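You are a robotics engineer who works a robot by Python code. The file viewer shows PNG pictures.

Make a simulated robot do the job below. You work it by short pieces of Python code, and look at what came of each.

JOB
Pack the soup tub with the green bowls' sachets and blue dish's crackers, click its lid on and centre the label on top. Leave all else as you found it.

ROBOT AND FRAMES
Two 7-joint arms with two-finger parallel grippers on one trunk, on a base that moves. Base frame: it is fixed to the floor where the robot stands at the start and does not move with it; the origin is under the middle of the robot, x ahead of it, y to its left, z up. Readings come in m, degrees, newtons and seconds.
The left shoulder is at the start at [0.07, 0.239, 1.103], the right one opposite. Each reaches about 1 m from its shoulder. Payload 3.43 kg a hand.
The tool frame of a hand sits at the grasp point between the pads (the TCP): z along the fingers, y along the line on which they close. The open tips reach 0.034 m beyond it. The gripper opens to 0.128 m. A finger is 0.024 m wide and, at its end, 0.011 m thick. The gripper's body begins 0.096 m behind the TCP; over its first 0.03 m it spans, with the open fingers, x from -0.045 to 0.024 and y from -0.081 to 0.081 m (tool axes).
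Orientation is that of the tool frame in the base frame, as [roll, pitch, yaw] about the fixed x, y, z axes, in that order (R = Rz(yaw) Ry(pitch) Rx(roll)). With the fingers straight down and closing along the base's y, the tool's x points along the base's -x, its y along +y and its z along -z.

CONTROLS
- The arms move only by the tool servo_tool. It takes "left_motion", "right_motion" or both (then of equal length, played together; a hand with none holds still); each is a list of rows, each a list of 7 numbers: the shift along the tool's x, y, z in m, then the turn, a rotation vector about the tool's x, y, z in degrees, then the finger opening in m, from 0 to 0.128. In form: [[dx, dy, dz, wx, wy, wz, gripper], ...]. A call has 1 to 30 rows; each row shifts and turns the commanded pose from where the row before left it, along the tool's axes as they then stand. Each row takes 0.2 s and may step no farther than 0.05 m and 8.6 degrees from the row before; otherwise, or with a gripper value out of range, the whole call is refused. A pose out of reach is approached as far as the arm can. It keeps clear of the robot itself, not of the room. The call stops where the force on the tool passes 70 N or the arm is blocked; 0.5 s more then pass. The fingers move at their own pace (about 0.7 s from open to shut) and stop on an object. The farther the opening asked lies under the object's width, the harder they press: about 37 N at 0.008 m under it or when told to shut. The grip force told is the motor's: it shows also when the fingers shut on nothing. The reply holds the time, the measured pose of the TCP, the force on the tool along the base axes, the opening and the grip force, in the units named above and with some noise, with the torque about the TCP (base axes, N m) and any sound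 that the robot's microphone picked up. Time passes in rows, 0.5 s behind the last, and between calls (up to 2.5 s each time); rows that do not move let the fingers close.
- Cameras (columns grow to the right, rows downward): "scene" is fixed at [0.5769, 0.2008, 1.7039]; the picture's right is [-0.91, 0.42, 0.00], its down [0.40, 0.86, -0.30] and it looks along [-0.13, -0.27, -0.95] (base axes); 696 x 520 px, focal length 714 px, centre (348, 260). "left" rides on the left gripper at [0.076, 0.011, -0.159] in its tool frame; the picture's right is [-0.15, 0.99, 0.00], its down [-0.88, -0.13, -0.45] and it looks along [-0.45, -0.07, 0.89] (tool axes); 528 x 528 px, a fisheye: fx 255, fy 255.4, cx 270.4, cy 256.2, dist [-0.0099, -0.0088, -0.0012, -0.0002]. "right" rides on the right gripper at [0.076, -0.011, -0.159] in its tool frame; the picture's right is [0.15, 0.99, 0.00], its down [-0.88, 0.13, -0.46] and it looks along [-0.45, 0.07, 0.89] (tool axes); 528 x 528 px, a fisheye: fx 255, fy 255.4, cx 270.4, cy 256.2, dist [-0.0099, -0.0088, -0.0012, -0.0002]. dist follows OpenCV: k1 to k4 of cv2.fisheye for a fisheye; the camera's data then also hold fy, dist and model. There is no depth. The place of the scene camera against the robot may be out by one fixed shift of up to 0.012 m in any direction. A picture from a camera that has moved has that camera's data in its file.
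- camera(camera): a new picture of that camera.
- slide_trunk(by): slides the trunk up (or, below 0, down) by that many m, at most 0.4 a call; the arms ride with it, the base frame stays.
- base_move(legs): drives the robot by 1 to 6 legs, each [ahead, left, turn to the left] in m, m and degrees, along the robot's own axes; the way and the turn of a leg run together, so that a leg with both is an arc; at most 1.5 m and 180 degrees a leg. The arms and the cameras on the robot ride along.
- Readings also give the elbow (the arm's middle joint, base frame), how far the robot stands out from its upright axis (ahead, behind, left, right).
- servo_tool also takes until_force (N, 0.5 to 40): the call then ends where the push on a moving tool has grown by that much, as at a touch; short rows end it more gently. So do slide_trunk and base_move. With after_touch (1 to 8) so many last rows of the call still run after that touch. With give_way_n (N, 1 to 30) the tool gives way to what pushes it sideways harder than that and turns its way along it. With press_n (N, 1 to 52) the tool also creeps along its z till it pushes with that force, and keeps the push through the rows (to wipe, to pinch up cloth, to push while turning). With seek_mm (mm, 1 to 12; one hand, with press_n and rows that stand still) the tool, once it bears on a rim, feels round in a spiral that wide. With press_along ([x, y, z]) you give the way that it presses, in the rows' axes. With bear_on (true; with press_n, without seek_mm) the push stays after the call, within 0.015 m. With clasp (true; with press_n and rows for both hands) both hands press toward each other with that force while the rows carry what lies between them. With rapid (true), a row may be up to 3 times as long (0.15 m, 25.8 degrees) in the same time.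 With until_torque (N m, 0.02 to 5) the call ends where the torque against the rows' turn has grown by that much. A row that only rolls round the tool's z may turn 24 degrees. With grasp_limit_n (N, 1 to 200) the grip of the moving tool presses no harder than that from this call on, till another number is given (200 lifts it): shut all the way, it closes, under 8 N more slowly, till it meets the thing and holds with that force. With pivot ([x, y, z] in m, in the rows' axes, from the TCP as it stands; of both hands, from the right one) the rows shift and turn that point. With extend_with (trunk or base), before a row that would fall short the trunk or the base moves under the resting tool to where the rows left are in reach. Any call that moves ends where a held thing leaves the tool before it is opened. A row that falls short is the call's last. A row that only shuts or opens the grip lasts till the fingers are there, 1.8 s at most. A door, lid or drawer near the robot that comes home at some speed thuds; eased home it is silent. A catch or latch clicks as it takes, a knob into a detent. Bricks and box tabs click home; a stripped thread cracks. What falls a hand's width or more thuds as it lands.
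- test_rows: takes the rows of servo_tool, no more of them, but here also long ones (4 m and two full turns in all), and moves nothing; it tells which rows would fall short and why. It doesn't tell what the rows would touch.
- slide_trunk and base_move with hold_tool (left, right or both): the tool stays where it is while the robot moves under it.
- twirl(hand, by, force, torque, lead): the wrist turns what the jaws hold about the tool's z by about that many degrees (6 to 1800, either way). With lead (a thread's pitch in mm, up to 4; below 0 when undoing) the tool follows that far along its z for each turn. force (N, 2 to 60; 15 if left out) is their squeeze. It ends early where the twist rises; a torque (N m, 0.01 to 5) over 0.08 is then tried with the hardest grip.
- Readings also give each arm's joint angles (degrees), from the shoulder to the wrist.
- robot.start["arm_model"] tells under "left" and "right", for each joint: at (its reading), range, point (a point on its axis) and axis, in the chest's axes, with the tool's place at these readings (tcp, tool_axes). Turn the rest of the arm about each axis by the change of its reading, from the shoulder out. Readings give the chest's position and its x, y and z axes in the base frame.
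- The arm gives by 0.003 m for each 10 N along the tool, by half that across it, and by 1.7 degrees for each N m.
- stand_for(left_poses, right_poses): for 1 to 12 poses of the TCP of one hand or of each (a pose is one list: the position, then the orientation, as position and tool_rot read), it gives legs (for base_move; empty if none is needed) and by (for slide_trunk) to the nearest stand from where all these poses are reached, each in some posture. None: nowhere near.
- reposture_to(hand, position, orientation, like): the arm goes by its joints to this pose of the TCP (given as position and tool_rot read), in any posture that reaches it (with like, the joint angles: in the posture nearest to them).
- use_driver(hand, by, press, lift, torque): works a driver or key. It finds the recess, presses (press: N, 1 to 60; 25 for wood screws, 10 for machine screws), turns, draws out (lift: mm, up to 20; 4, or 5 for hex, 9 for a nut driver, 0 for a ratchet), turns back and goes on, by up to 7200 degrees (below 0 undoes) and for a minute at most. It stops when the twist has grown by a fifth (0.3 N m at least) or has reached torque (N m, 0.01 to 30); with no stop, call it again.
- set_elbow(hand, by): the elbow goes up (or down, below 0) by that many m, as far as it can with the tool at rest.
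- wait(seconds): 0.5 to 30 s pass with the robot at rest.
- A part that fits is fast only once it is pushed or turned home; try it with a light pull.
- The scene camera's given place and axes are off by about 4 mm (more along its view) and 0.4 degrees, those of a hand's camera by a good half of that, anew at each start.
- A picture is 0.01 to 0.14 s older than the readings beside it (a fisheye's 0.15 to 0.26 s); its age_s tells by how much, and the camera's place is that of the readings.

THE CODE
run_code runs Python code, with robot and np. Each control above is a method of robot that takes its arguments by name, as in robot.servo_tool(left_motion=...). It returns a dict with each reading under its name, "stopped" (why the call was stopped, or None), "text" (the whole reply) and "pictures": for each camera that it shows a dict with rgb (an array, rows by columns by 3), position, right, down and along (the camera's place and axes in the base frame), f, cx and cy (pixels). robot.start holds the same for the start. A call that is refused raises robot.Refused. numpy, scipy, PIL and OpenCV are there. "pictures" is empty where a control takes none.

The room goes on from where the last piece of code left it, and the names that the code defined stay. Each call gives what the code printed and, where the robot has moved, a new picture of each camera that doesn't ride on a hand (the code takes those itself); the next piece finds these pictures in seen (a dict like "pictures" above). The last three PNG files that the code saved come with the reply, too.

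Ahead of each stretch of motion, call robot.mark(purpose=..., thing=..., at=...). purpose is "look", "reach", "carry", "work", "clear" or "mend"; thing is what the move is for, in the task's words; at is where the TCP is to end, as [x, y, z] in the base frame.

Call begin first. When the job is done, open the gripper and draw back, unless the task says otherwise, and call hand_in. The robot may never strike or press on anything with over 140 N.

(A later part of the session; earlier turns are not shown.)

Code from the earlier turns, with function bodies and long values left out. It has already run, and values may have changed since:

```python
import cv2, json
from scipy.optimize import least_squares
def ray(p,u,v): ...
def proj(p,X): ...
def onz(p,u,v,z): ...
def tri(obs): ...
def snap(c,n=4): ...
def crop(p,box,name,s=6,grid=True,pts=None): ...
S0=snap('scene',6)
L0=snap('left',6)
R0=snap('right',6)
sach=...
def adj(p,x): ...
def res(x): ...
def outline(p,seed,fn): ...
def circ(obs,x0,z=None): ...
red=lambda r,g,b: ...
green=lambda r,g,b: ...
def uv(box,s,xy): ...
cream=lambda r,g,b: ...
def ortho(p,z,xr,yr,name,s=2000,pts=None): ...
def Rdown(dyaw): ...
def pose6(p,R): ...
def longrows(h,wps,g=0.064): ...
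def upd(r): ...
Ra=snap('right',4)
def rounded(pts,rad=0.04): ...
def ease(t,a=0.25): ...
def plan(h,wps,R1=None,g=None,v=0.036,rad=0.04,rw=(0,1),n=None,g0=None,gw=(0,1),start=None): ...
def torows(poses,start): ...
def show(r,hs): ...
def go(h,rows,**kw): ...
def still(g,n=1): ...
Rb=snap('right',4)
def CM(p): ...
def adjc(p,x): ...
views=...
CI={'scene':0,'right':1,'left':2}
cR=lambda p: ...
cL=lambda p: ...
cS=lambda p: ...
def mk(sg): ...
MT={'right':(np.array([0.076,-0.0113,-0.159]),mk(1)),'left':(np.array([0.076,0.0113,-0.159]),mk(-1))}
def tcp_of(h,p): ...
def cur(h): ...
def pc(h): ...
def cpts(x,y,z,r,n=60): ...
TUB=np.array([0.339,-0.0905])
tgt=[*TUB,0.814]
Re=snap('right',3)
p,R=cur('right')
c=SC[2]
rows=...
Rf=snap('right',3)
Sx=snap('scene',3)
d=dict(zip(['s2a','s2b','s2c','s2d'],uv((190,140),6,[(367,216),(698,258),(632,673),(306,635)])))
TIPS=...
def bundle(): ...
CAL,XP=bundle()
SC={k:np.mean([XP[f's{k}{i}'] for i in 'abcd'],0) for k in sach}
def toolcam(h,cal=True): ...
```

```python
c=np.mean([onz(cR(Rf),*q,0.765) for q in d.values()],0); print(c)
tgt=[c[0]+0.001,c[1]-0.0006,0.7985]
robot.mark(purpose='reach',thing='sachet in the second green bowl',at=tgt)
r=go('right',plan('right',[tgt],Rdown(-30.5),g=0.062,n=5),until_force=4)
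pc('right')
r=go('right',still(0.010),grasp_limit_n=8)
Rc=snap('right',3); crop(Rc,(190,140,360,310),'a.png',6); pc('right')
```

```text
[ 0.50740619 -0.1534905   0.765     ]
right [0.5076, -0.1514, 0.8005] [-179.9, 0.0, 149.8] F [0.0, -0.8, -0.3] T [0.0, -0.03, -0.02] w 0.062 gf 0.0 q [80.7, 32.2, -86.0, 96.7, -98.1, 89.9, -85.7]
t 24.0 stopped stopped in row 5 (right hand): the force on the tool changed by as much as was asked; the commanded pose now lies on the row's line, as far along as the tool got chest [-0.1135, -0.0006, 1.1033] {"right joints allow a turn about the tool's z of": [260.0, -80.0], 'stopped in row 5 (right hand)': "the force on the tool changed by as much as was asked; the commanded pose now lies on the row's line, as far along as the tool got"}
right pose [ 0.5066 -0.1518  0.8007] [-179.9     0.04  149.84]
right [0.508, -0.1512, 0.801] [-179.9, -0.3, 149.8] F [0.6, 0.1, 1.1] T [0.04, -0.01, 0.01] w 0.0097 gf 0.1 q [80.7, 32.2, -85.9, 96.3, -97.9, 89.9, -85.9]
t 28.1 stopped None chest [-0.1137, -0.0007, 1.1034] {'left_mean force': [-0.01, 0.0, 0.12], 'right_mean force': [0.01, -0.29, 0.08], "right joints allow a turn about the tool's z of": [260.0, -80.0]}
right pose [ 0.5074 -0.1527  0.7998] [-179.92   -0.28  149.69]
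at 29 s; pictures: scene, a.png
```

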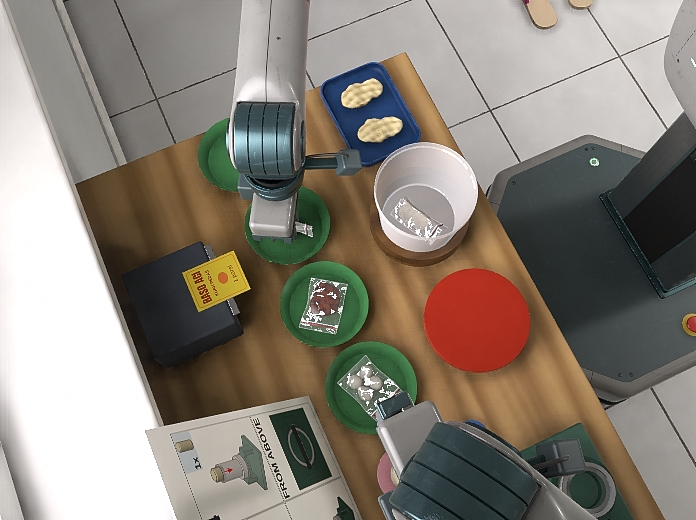

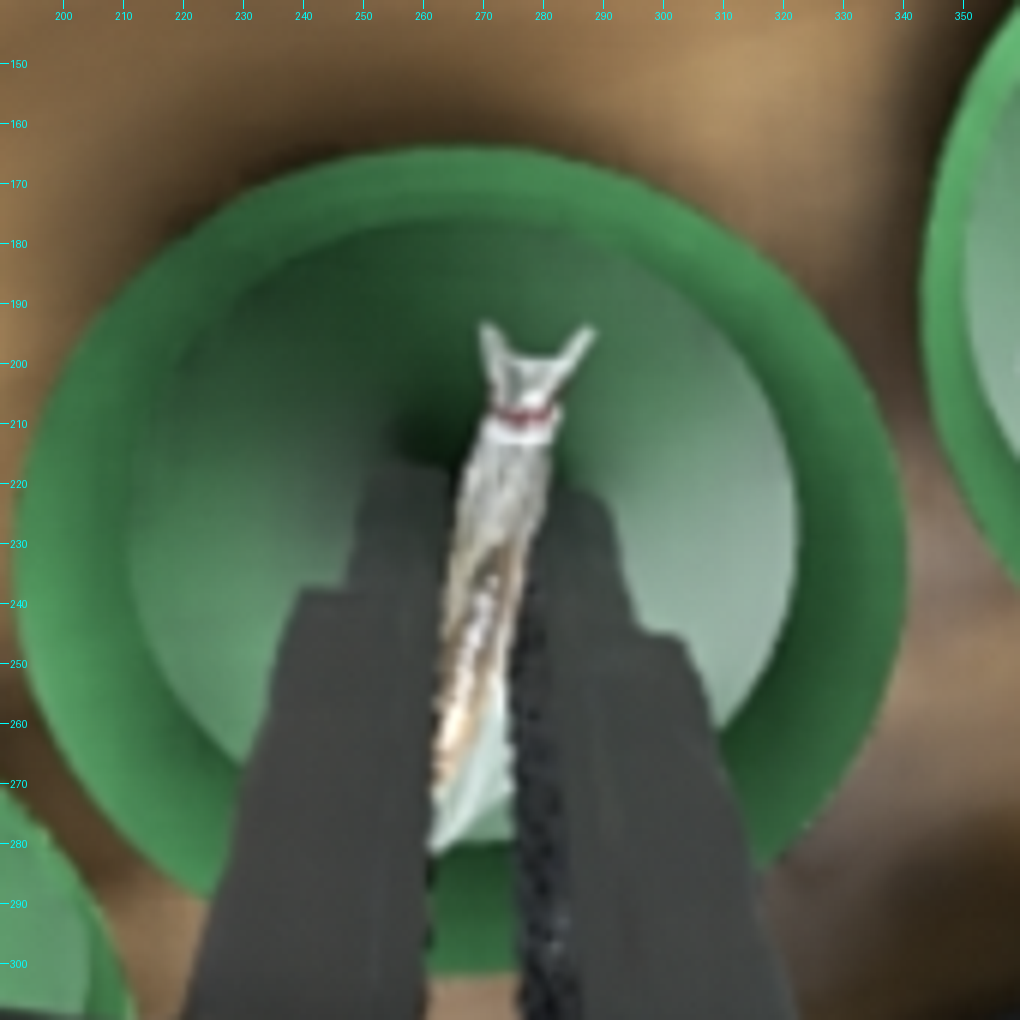

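```python
r=go('right',still(0.003),grasp_limit_n=8)
Rc=snap('right',3); crop(Rc,(190,140,360,310),'a.png',5); pc('right')
```

```text
right [0.5068, -0.1526, 0.8007] [-179.8, 0.1, 150.0] F [0.6, 0.0, 0.5] T [-0.01, -0.01, 0.02] w 0.0033 gf 4.8 q [80.7, 32.2, -86.0, 96.6, -98.2, 90.0, -85.7]
t 32.4 stopped None chest [-0.1137, -0.0007, 1.1034] {'left_mean force': [0.17, 0.01, 0.04], 'right_mean force': [-0.03, -0.02, -0.09], "right joints allow a turn about the tool's z of": [260.0, -80.0]}
right pose [ 0.5082 -0.1535  0.8008] [-179.86    0.15  149.78]
at 32 s; pictures: scene, a.png
```

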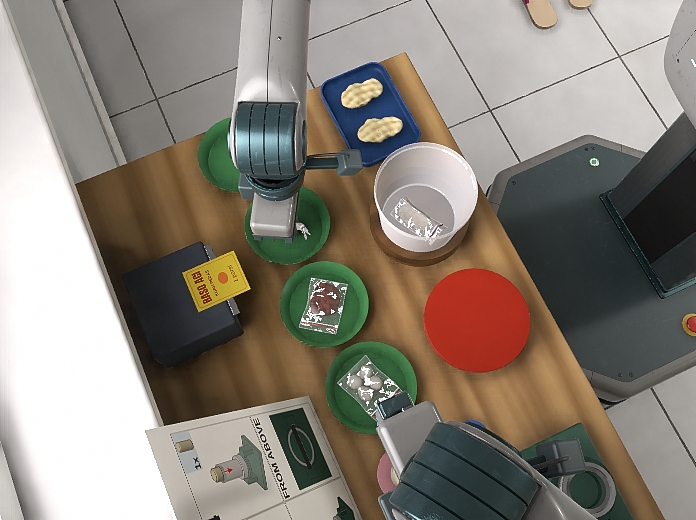

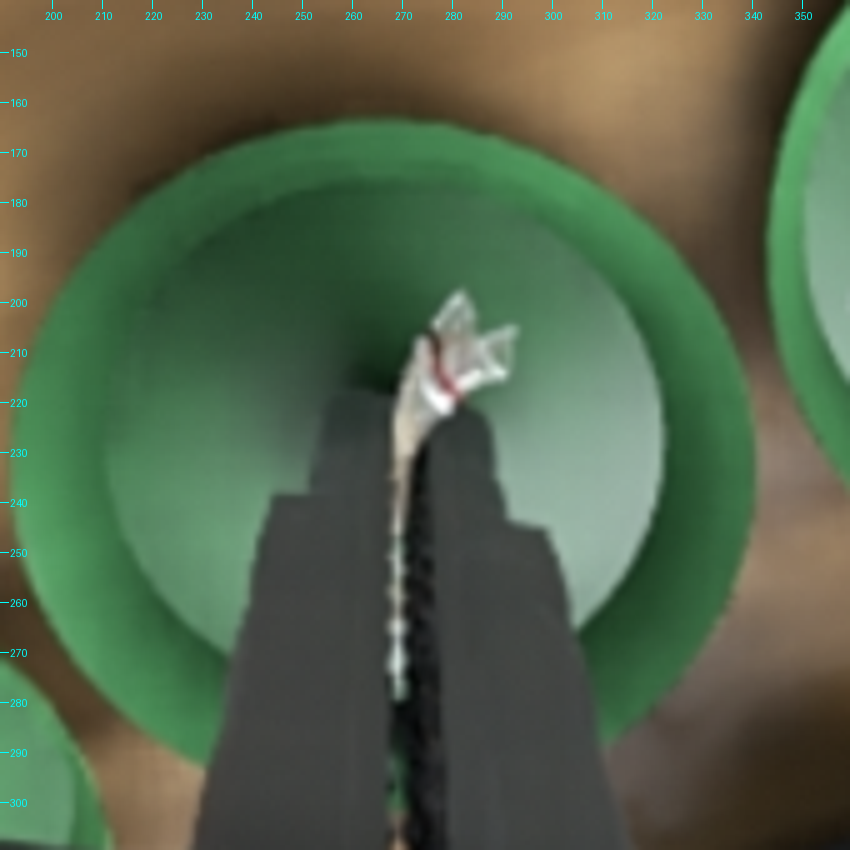

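```python
def dirv(a): return np.array([np.cos(np.radians(a)),np.sin(np.radians(a))])
p,R=cur('right'); t=TUB-0.014*dirv(25)+0.004*dirv(115)
rows=plan('right',[(p[0],p[1],0.96),(*t,0.96),(*t,0.822)],Rdown(-65),g=0.003,rad=[0.07,0.05],rw=(0.2,0.7),v=0.034)
print(len(rows),robot.test_rows(right_motion=rows)['text'])
robot.mark(purpose='carry',thing='second sachet into the soup tub',at=[*t,0.822])
r=go('right',rows); pc('right')
Re=snap('right',3); crop(Re,(150,100,390,330),'a.png',4)
if r['stopped'] is None:
    r=go('right',still(0.034),grasp_limit_n=200)
    Re=snap('right',3); crop(Re,(150,100,390,330),'b.png',4)
```

```text
18 every row is in reach
right [0.3235, -0.0921, 0.8227] [179.8, -0.4, 114.9] F [-0.1, -1.3, -0.3] T [0.0, -0.01, -0.02] w 0.0033 gf 5.1 q [82.1, 31.0, -88.4, 128.9, -97.1, 91.9, -17.4]
t 36.4 stopped None chest [-0.114, -0.0005, 1.1035] {"right joints allow a turn about the tool's z of": [190.0, -150.0]}
right pose [ 0.324  -0.0932  0.8234] [179.89  -0.4  114.89]
right [0.3236, -0.0917, 0.8229] [179.9, -0.4, 114.9] F [-0.4, -0.3, -0.3] T [0.01, -0.01, 0.01] w 0.0344 gf 0.1 q [82.1, 31.0, -88.4, 128.8, -97.0, 91.9, -17.4]
t 37.6 stopped None chest [-0.114, -0.0005, 1.1035] {'left_mean force': [0.23, 0.21, -0.26], 'right_mean force': [-0.09, -0.03, 0.05], "right joints allow a turn about the tool's z of": [190.0, -150.0]}
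at 38 s; pictures: scene, a.png, b.png
```

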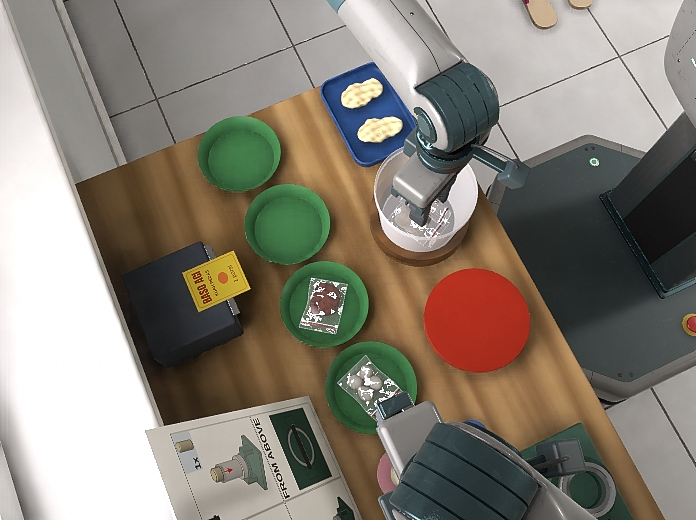

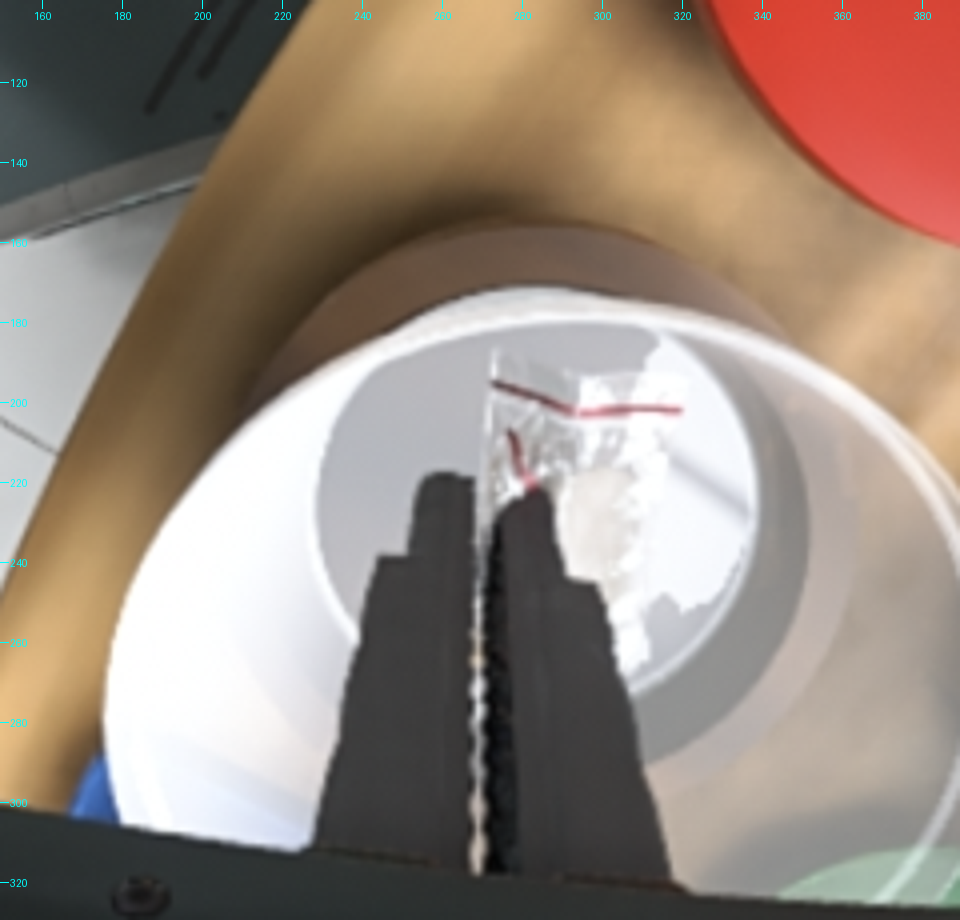

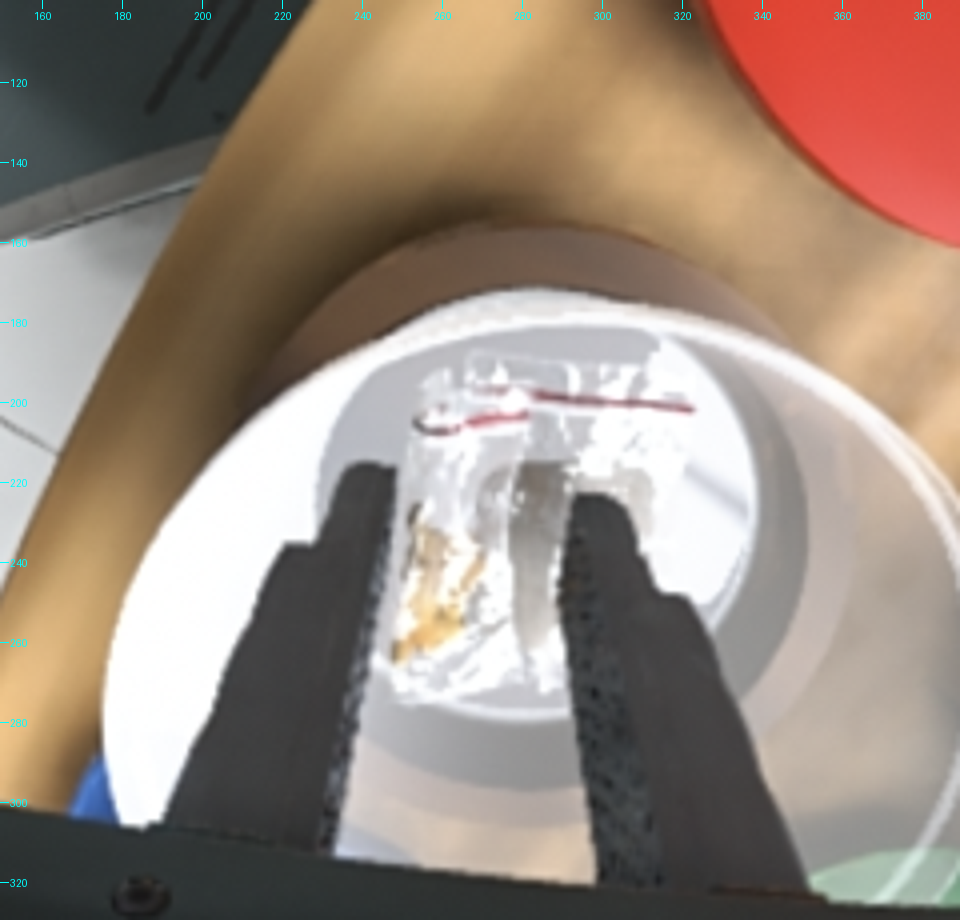

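```python
p,R=cur('right'); c=SC[3]
rows=plan('right',[(p[0],p[1],0.955),(c[0],c[1],0.955),(c[0],c[1],0.83)],Rdown(-126),g=0.061,g0=0.034,gw=(0.3,0.5),rad=[0.05,0.06],rw=(0.25,0.9))
print(len(rows),robot.test_rows(right_motion=rows)['text'])
robot.mark(purpose='reach',thing='sachet in the third green bowl',at=[c[0],c[1],0.80])
r=go('right',rows); pc('right')
Rg=snap('right',3); crop(Rg,(0,0,528,528),'a.png',2); crop(Rg,(190,140,360,290),'b.png',6,pts=proj(cR(Rg),np.array(list(XP.values()))))
Sx=snap('scene',3); crop(Sx,(360,130,490,275),'c.png',6)
```

```text
16 every row is in reach
right [0.51, -0.0308, 0.828] [-180.0, 0.0, 53.9] F [0.3, -0.3, 0.3] T [-0.03, -0.02, -0.01] w 0.0605 gf 0.1 q [85.2, 18.0, -88.5, 89.8, -94.8, 89.7, 17.7]
t 41.9 stopped None chest [-0.113, 0.0007, 1.1029] {"right joints allow a turn about the tool's z of": [150.0, -180.0]}
right pose [ 0.5096 -0.0295  0.8276] [-179.93   -0.02   53.96]
at 42 s; pictures: scene, a.png, b.png, c.png
```

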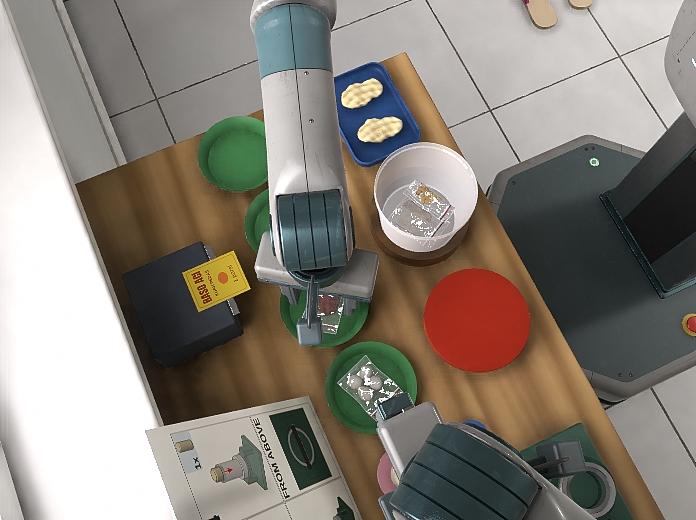

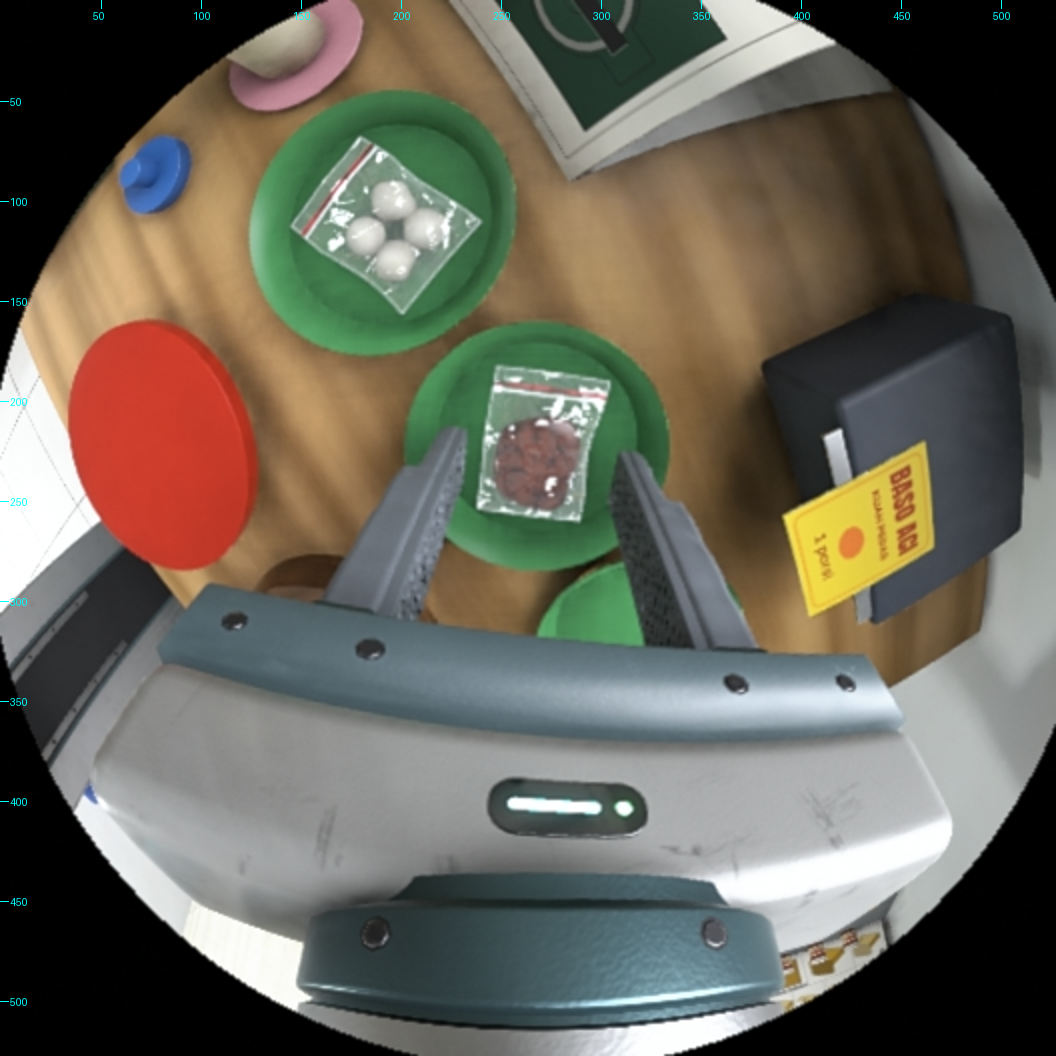

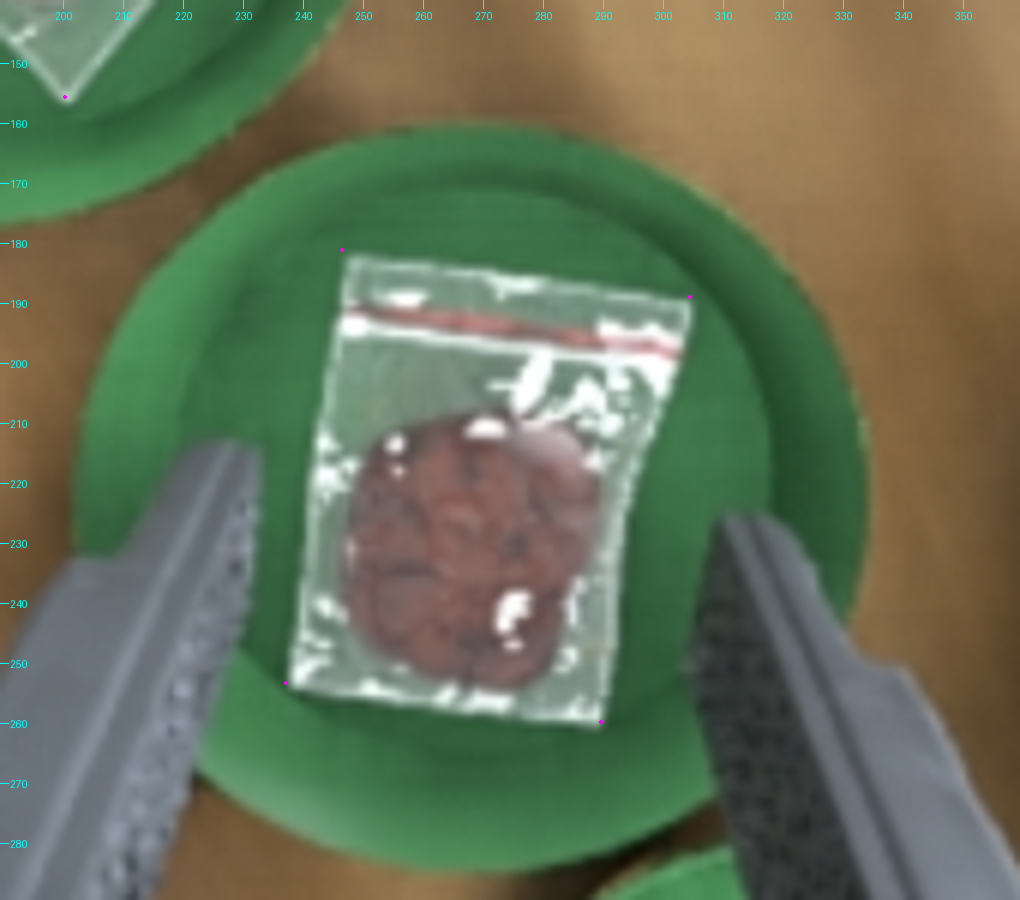

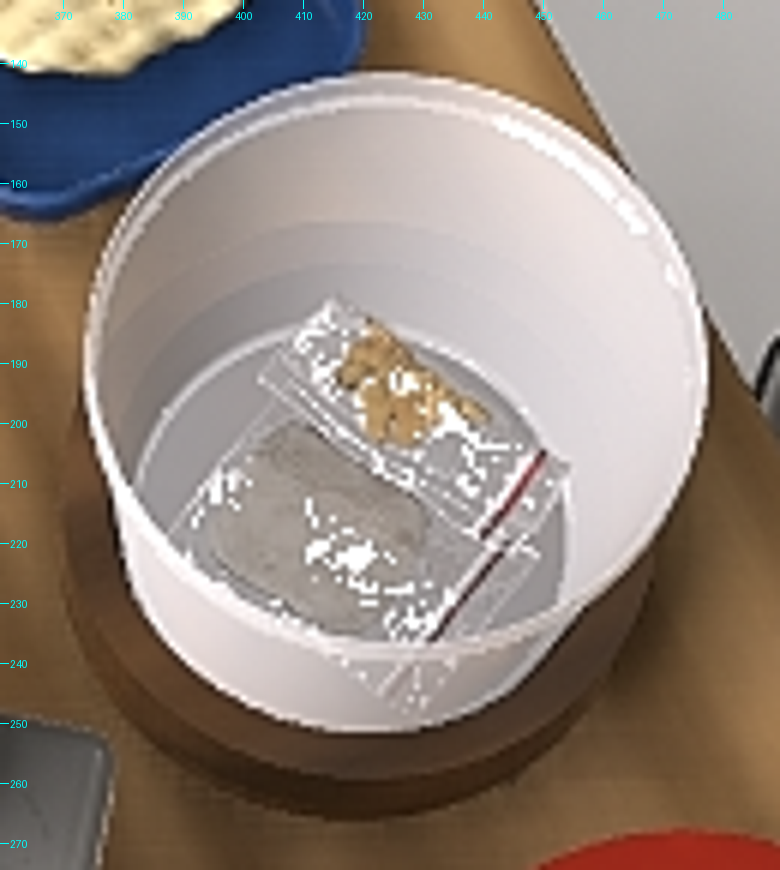

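```python
pc('right')
tgt=[SC[3][0]-0.0012,SC[3][1]-0.0005,0.7995]
robot.mark(purpose='reach',thing='sachet in the third green bowl',at=tgt)
r=go('right',plan('right',[tgt],Rdown(-126),g=0.061,n=4),until_force=4)
pc('right')
r=go('right',still(0.003),grasp_limit_n=8)
Rc=snap('right',3); crop(Rc,(190,140,360,310),'a.png',5); pc('right')
crop(Rg,(370,190,500,330),'b.png',7);crop(Rg,(20,145,150,300),'c.png',6)
```

```text
right pose [ 0.5096 -0.0295  0.8276] [-179.93   -0.02   53.96]
right [0.5068, -0.0317, 0.8013] [-180.0, 0.0, 53.9] F [-0.2, 0.4, 0.4] T [0.0, -0.01, -0.02] w 0.0605 gf 0.2 q [83.1, 18.2, -89.7, 89.8, -96.8, 87.9, 17.7]
t 43.5 stopped None chest [-0.113, 0.0007, 1.1029] {"right joints allow a turn about the tool's z of": [160.0, -190.0]}
right pose [ 0.5075 -0.0326  0.8005] [-179.94   -0.07   53.92]
right [0.5067, -0.0317, 0.8018] [-179.8, 0.1, 54.1] F [-0.3, 0.3, 2.8] T [0.0, -0.01, 0.02] w 0.0096 gf 5.3 q [83.2, 18.1, -89.6, 89.6, -96.5, 88.2, 17.5]
t 47.9 stopped None chest [-0.1133, 0.0007, 1.1029] {'left_mean force': [-0.03, 0.03, 0.01], 'right_mean force': [-0.01, -0.07, 1.25], "right joints allow a turn about the tool's z of": [160.0, -190.0]}
right pose [ 0.5076 -0.0319  0.8019] [-179.84    0.1    54.1 ]
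at 48 s; pictures: scene, a.png, b.png, c.png
```

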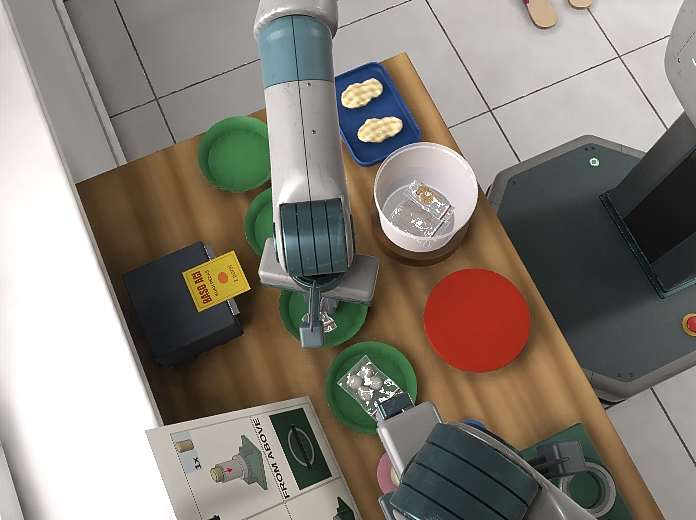

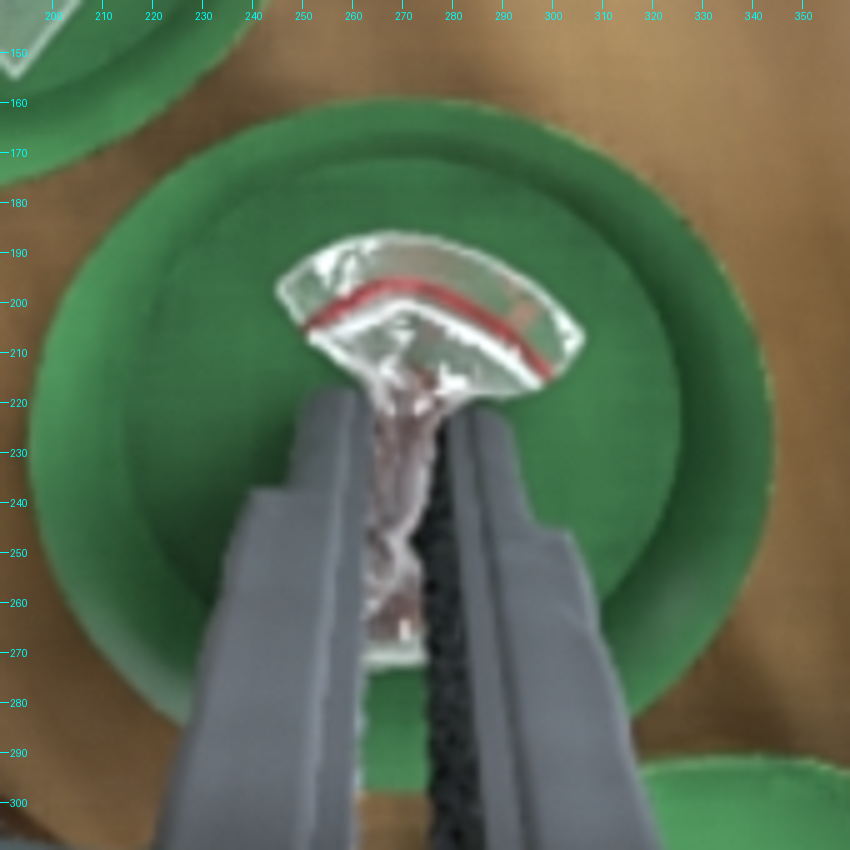

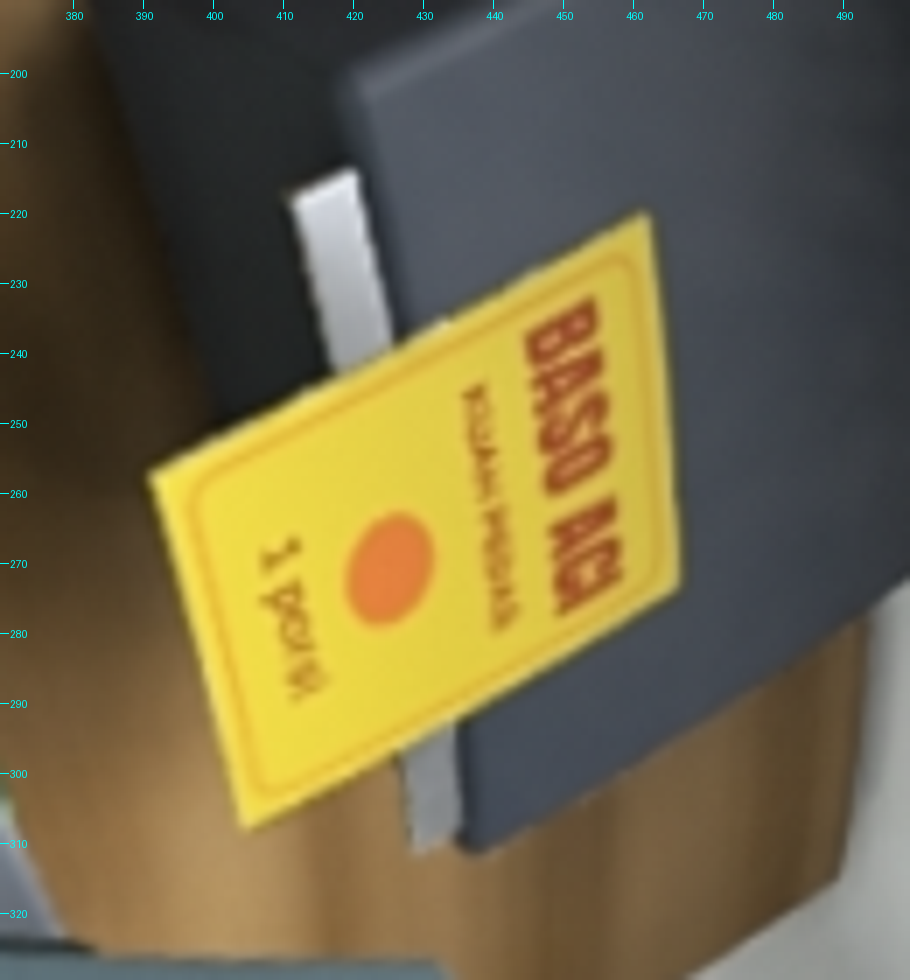

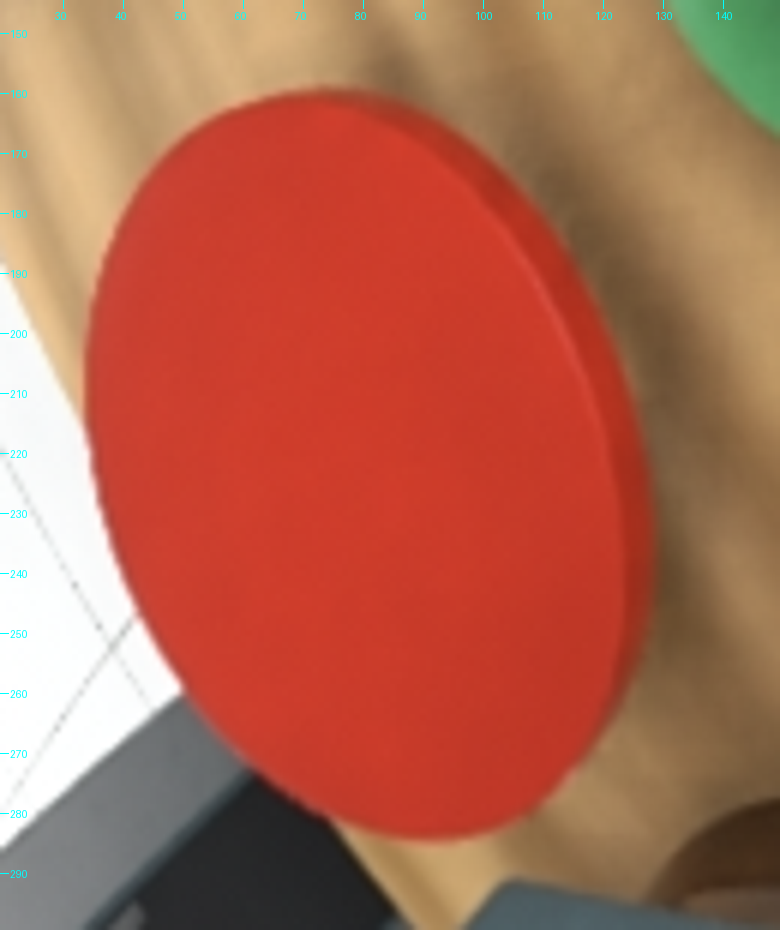

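```python
p,R=cur('right')
robot.mark(purpose='carry',thing='third sachet into the soup tub',at=[*TUB,0.83])
r=go('right',plan('right',[(p[0],p[1],0.86)],Rdown(-126),g=0.003,n=5))
Rc=snap('right',3); crop(Rc,(190,140,360,310),'a.png',5); pc('right')
Lx=snap('left',3); crop(Lx,(0,130,200,330),'b.png',5)
```

```text
right [0.5069, -0.0325, 0.8593] [179.7, 0.2, 54.1] F [0.9, -0.1, -0.6] T [-0.03, -0.01, 0.0] w 0.0054 gf 8.9 q [87.5, 18.2, -87.2, 90.8, -92.8, 92.2, 18.3]
t 49.4 stopped None chest [-0.113, 0.0007, 1.1029] {"right joints allow a turn about the tool's z of": [150.0, -190.0]}
right pose [ 0.5069 -0.0326  0.8594] [179.76   0.19  54.01]
at 50 s; pictures: scene, a.png, b.png
```

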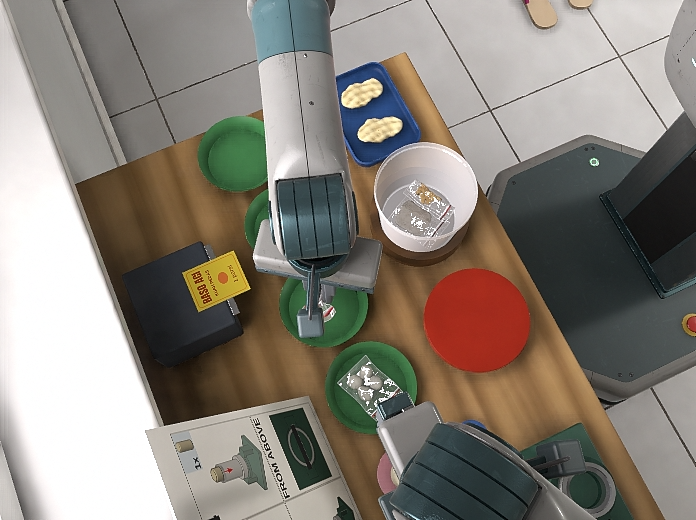

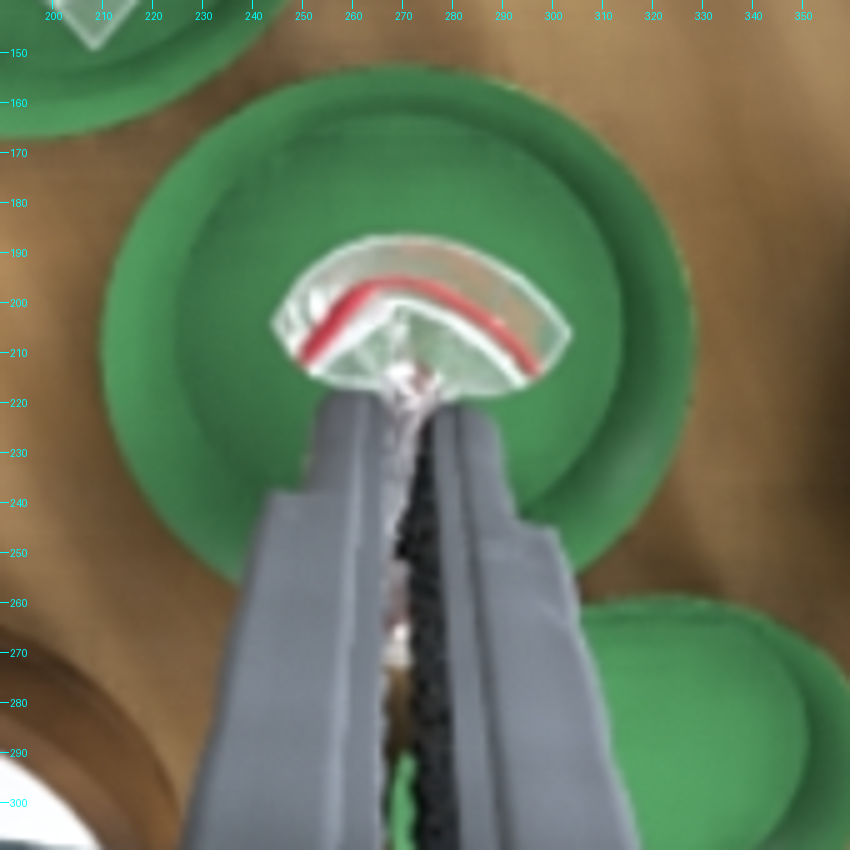

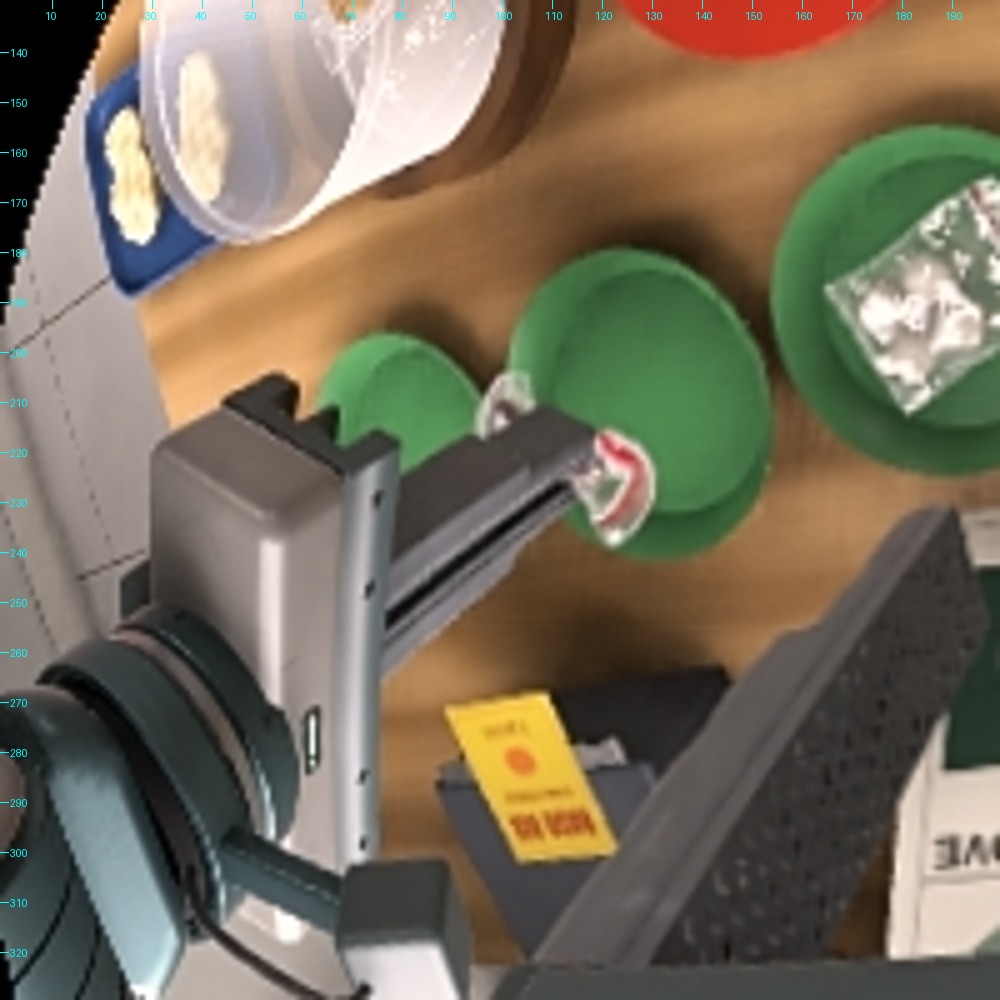

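```python
p,R=cur('right'); t=TUB+0.007*dirv(15)
rows=plan('right',[(p[0],p[1],0.96),(*t,0.96),(*t,0.828)],Rdown(-75),g=0.003,rad=[0.07,0.05],rw=(0.05,0.65),v=0.032)
print(len(rows),robot.test_rows(right_motion=rows)['text'])
robot.mark(purpose='carry',thing='third sachet into the soup tub',at=[*t,0.828])
r=go('right',rows); pc('right')
Re=snap('right',3); crop(Re,(150,100,390,330),'a.png',4)
if r['stopped'] is None:
    r=go('right',still(0.046),grasp_limit_n=200)
    Re=snap('right',3); crop(Re,(150,100,390,330),'b.png',4)
```

```text
15 every row is in reach
right [0.3453, -0.0889, 0.8285] [179.8, -0.2, 105.1] F [0.6, 0.4, -0.6] T [-0.02, 0.02, 0.01] w 0.0049 gf 7.7 q [83.1, 30.3, -88.2, 125.1, -96.2, 91.9, -10.6]
t 53.8 stopped None chest [-0.1139, -0.0003, 1.1034] {"right joints allow a turn about the tool's z of": [180.0, -160.0]}
right pose [ 0.346  -0.0886  0.8269] [179.73  -0.18 105.06]
right [0.3453, -0.0888, 0.8285] [179.9, -0.2, 105.1] F [-0.3, 0.0, 0.5] T [0.01, 0.01, 0.02] w 0.0456 gf 0.1 q [83.1, 30.3, -88.2, 125.1, -96.1, 91.9, -10.6]
t 55.3 stopped None chest [-0.1139, -0.0003, 1.1034] {'left_mean force': [-0.08, 0.18, 0.2], 'right_mean force': [0.33, 0.23, 0.15], "right joints allow a turn about the tool's z of": [180.0, -160.0]}
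at 55 s; pictures: scene, a.png, b.png
```

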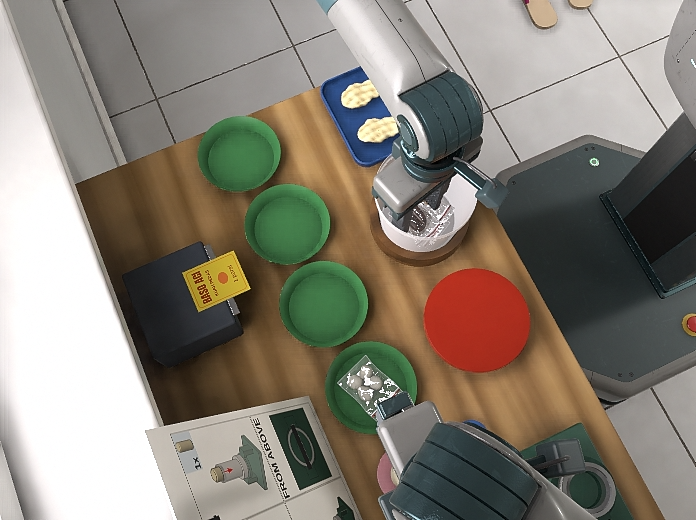

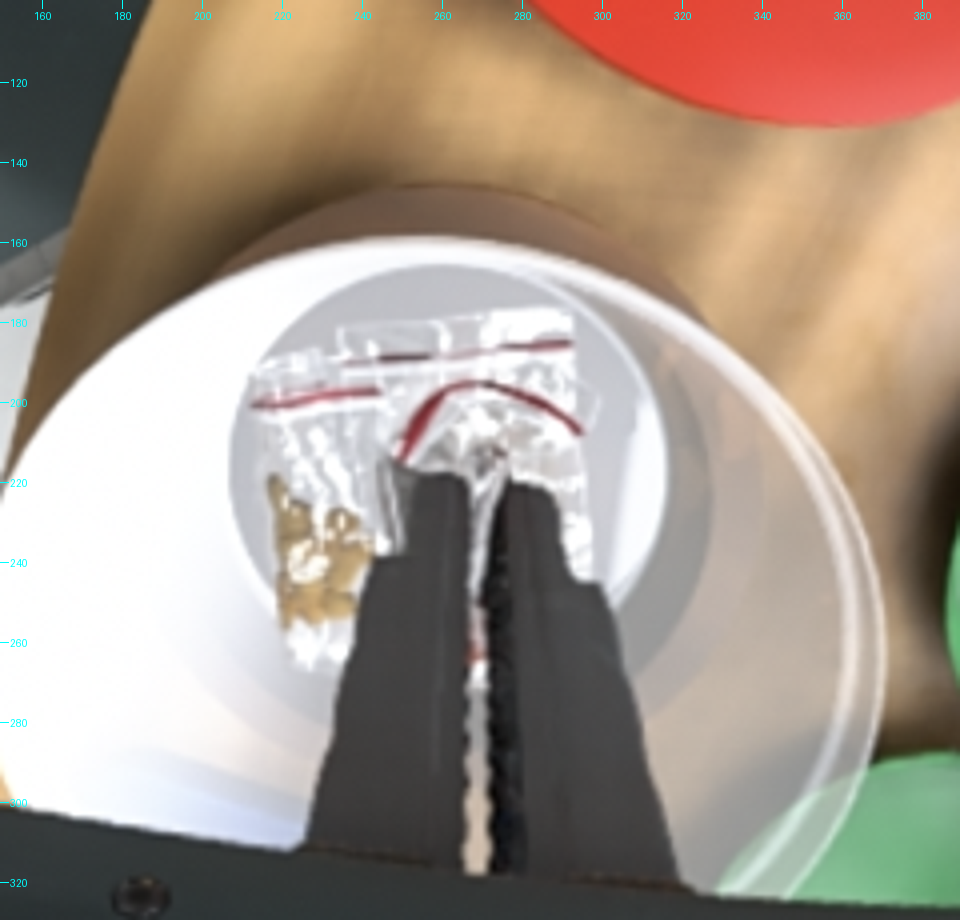

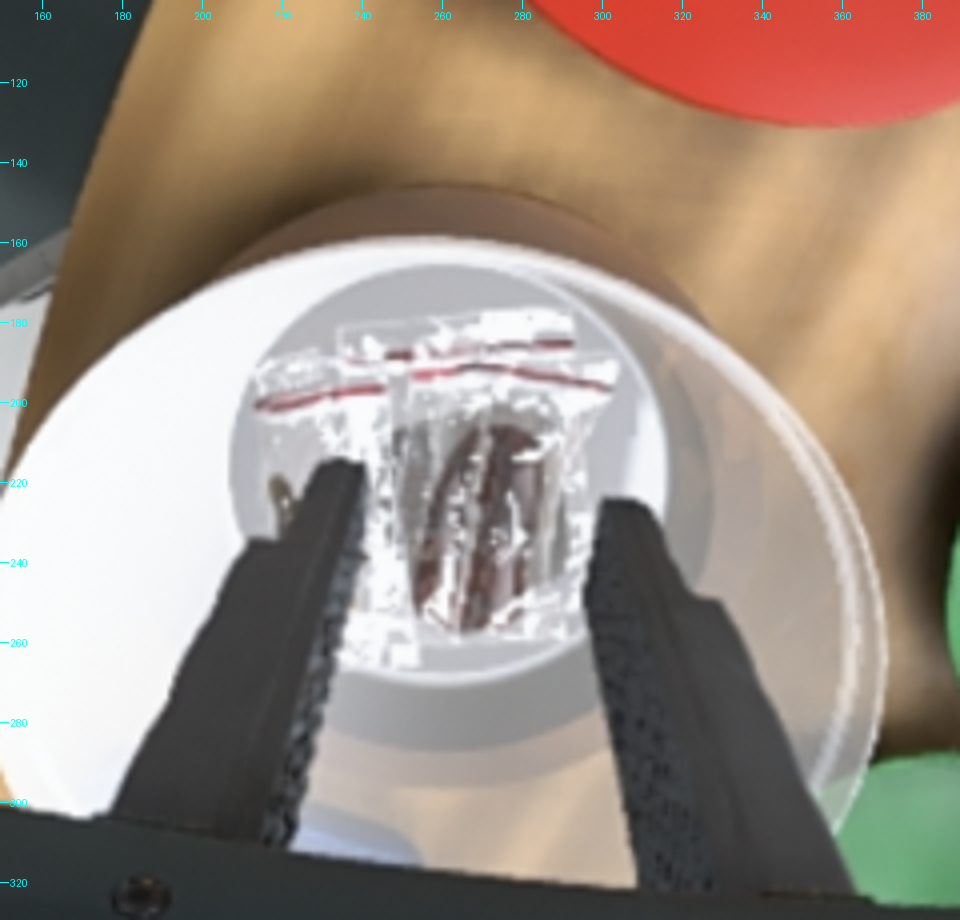

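```python
def blob(p,seed,z,fn=cream):
    c=outline(p,seed,fn); X=np.array([onz(p,*q,z) for q in c[::2]])
    e=cv2.fitEllipse((X[:,:2]*1000).astype(np.float32)); return np.round([*e[0],*e[1],e[2]],1)
for y in (-0.303,-0.238):
  for z in (0.76,0.77):
    print(y,z)
    for p in (cS(S0),cR(Ra),cR(Rb),cR(Rf)): print('  ',blob(p,proj(p,[0.327,y,0.765]),z))
p,R=cur('right'); c=[0.327,-0.302]
rows=plan('right',[(p[0],p[1],0.955),(c[0],c[1],0.955),(c[0],c[1],0.84)],Rdown(0),g=0.054,g0=0.046,gw=(0.3,0.35),rad=[0.05,0.06],rw=(0.25,0.9))
print(len(rows),robot.test_rows(right_motion=rows)['text'])
robot.mark(purpose='reach',thing='first cracker in the blue dish',at=[c[0],c[1],0.84])
r=go('right',rows); pc('right')
c=SC[4]
rows=plan('left',[(c[0],c[1],0.93),(c[0],c[1],0.83)],Rdown(-70),g=0.061,g0=0.128,gw=(0.0,0.5),rad=0.06,rw=(0.0,0.9))
print(len(rows),robot.test_rows(left_motion=rows)['text'])
robot.mark(purpose='reach',thing='sachet in the fourth green bowl',at=[c[0],c[1],0.80])
r=go('left',rows); pc('left')
Lb=snap('left',3); crop(Lb,(0,0,528,528),'a.png',2); crop(Lb,(190,140,360,290),'b.png',6,pts=proj(cL(Lb),np.array(list(XP.values()))))
Rh=snap('right',3); crop(Rh,(0,0,528,528),'c.png',2); pc('right')
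```

```text
-0.303 0.76
   [ 325.  -304.9   37.3   69.8   94.8]
   [ 323.  -298.    37.    70.5   96.7]
   [ 314.4 -304.    39.1   72.6   96.4]
   [ 324.9 -304.2   39.1   71.7   94.3]
-0.303 0.77
   [ 327.7 -299.6   36.9   69.1   94.8]
   [ 328.  -297.7   35.9   68.4   96.7]
   [ 323.  -299.8   37.4   69.5   96.4]
   [ 329.8 -296.6   37.5   68.6   94.3]
-0.238 0.76
   [ 325.9 -239.9   37.    69.    83.1]
   [ 323.6 -231.9   37.1   70.9   83.9]
   [ 315.2 -235.4   38.6   74.2   84.3]
   [ 325.9 -236.8   38.    71.9   83.2]
-0.238 0.77
   [ 328.5 -235.3   36.6   68.3   83.1]
   [ 328.6 -233.5   36.    68.9   83.9]
   [ 323.9 -234.2   36.9   71.1   84.3]
   [ 330.7 -232.1   36.4   68.8   83.2]
17 every row is in reach
right [0.3255, -0.3029, 0.8411] [-180.0, 0.0, 179.9] F [-0.1, 0.0, 0.4] T [0.0, 0.0, 0.01] w 0.0538 gf 0.0 q [77.4, 62.6, -79.0, 132.7, -94.5, 93.8, -110.4]
t 59.7 stopped None chest [-0.1139, -0.0014, 1.1032] {"right joints allow a turn about the tool's z of": [280.0, -60.0]}
right pose [ 0.3252 -0.304   0.8409] [179.97  -0.05 179.72]
12 every row is in reach
left [0.4982, 0.0958, 0.8303] [-180.0, 0.0, 109.9] F [0.2, -0.4, 0.0] T [0.0, 0.01, 0.03] w 0.0609 gf 0.2 q [83.8, 26.4, -85.9, 96.6, 84.4, -91.9, -0.3]
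t 63.4 stopped None chest [-0.1141, -0.0015, 1.1024] {"left joints allow a turn about the tool's z of": [170.0, -170.0]}
left pose [0.4986 0.0958 0.8308] [179.89  -0.06 109.94]
right pose [ 0.3247 -0.3037  0.8409] [179.95  -0.05 179.71]
at 63 s; pictures: scene, a.png, b.png, c.png
```

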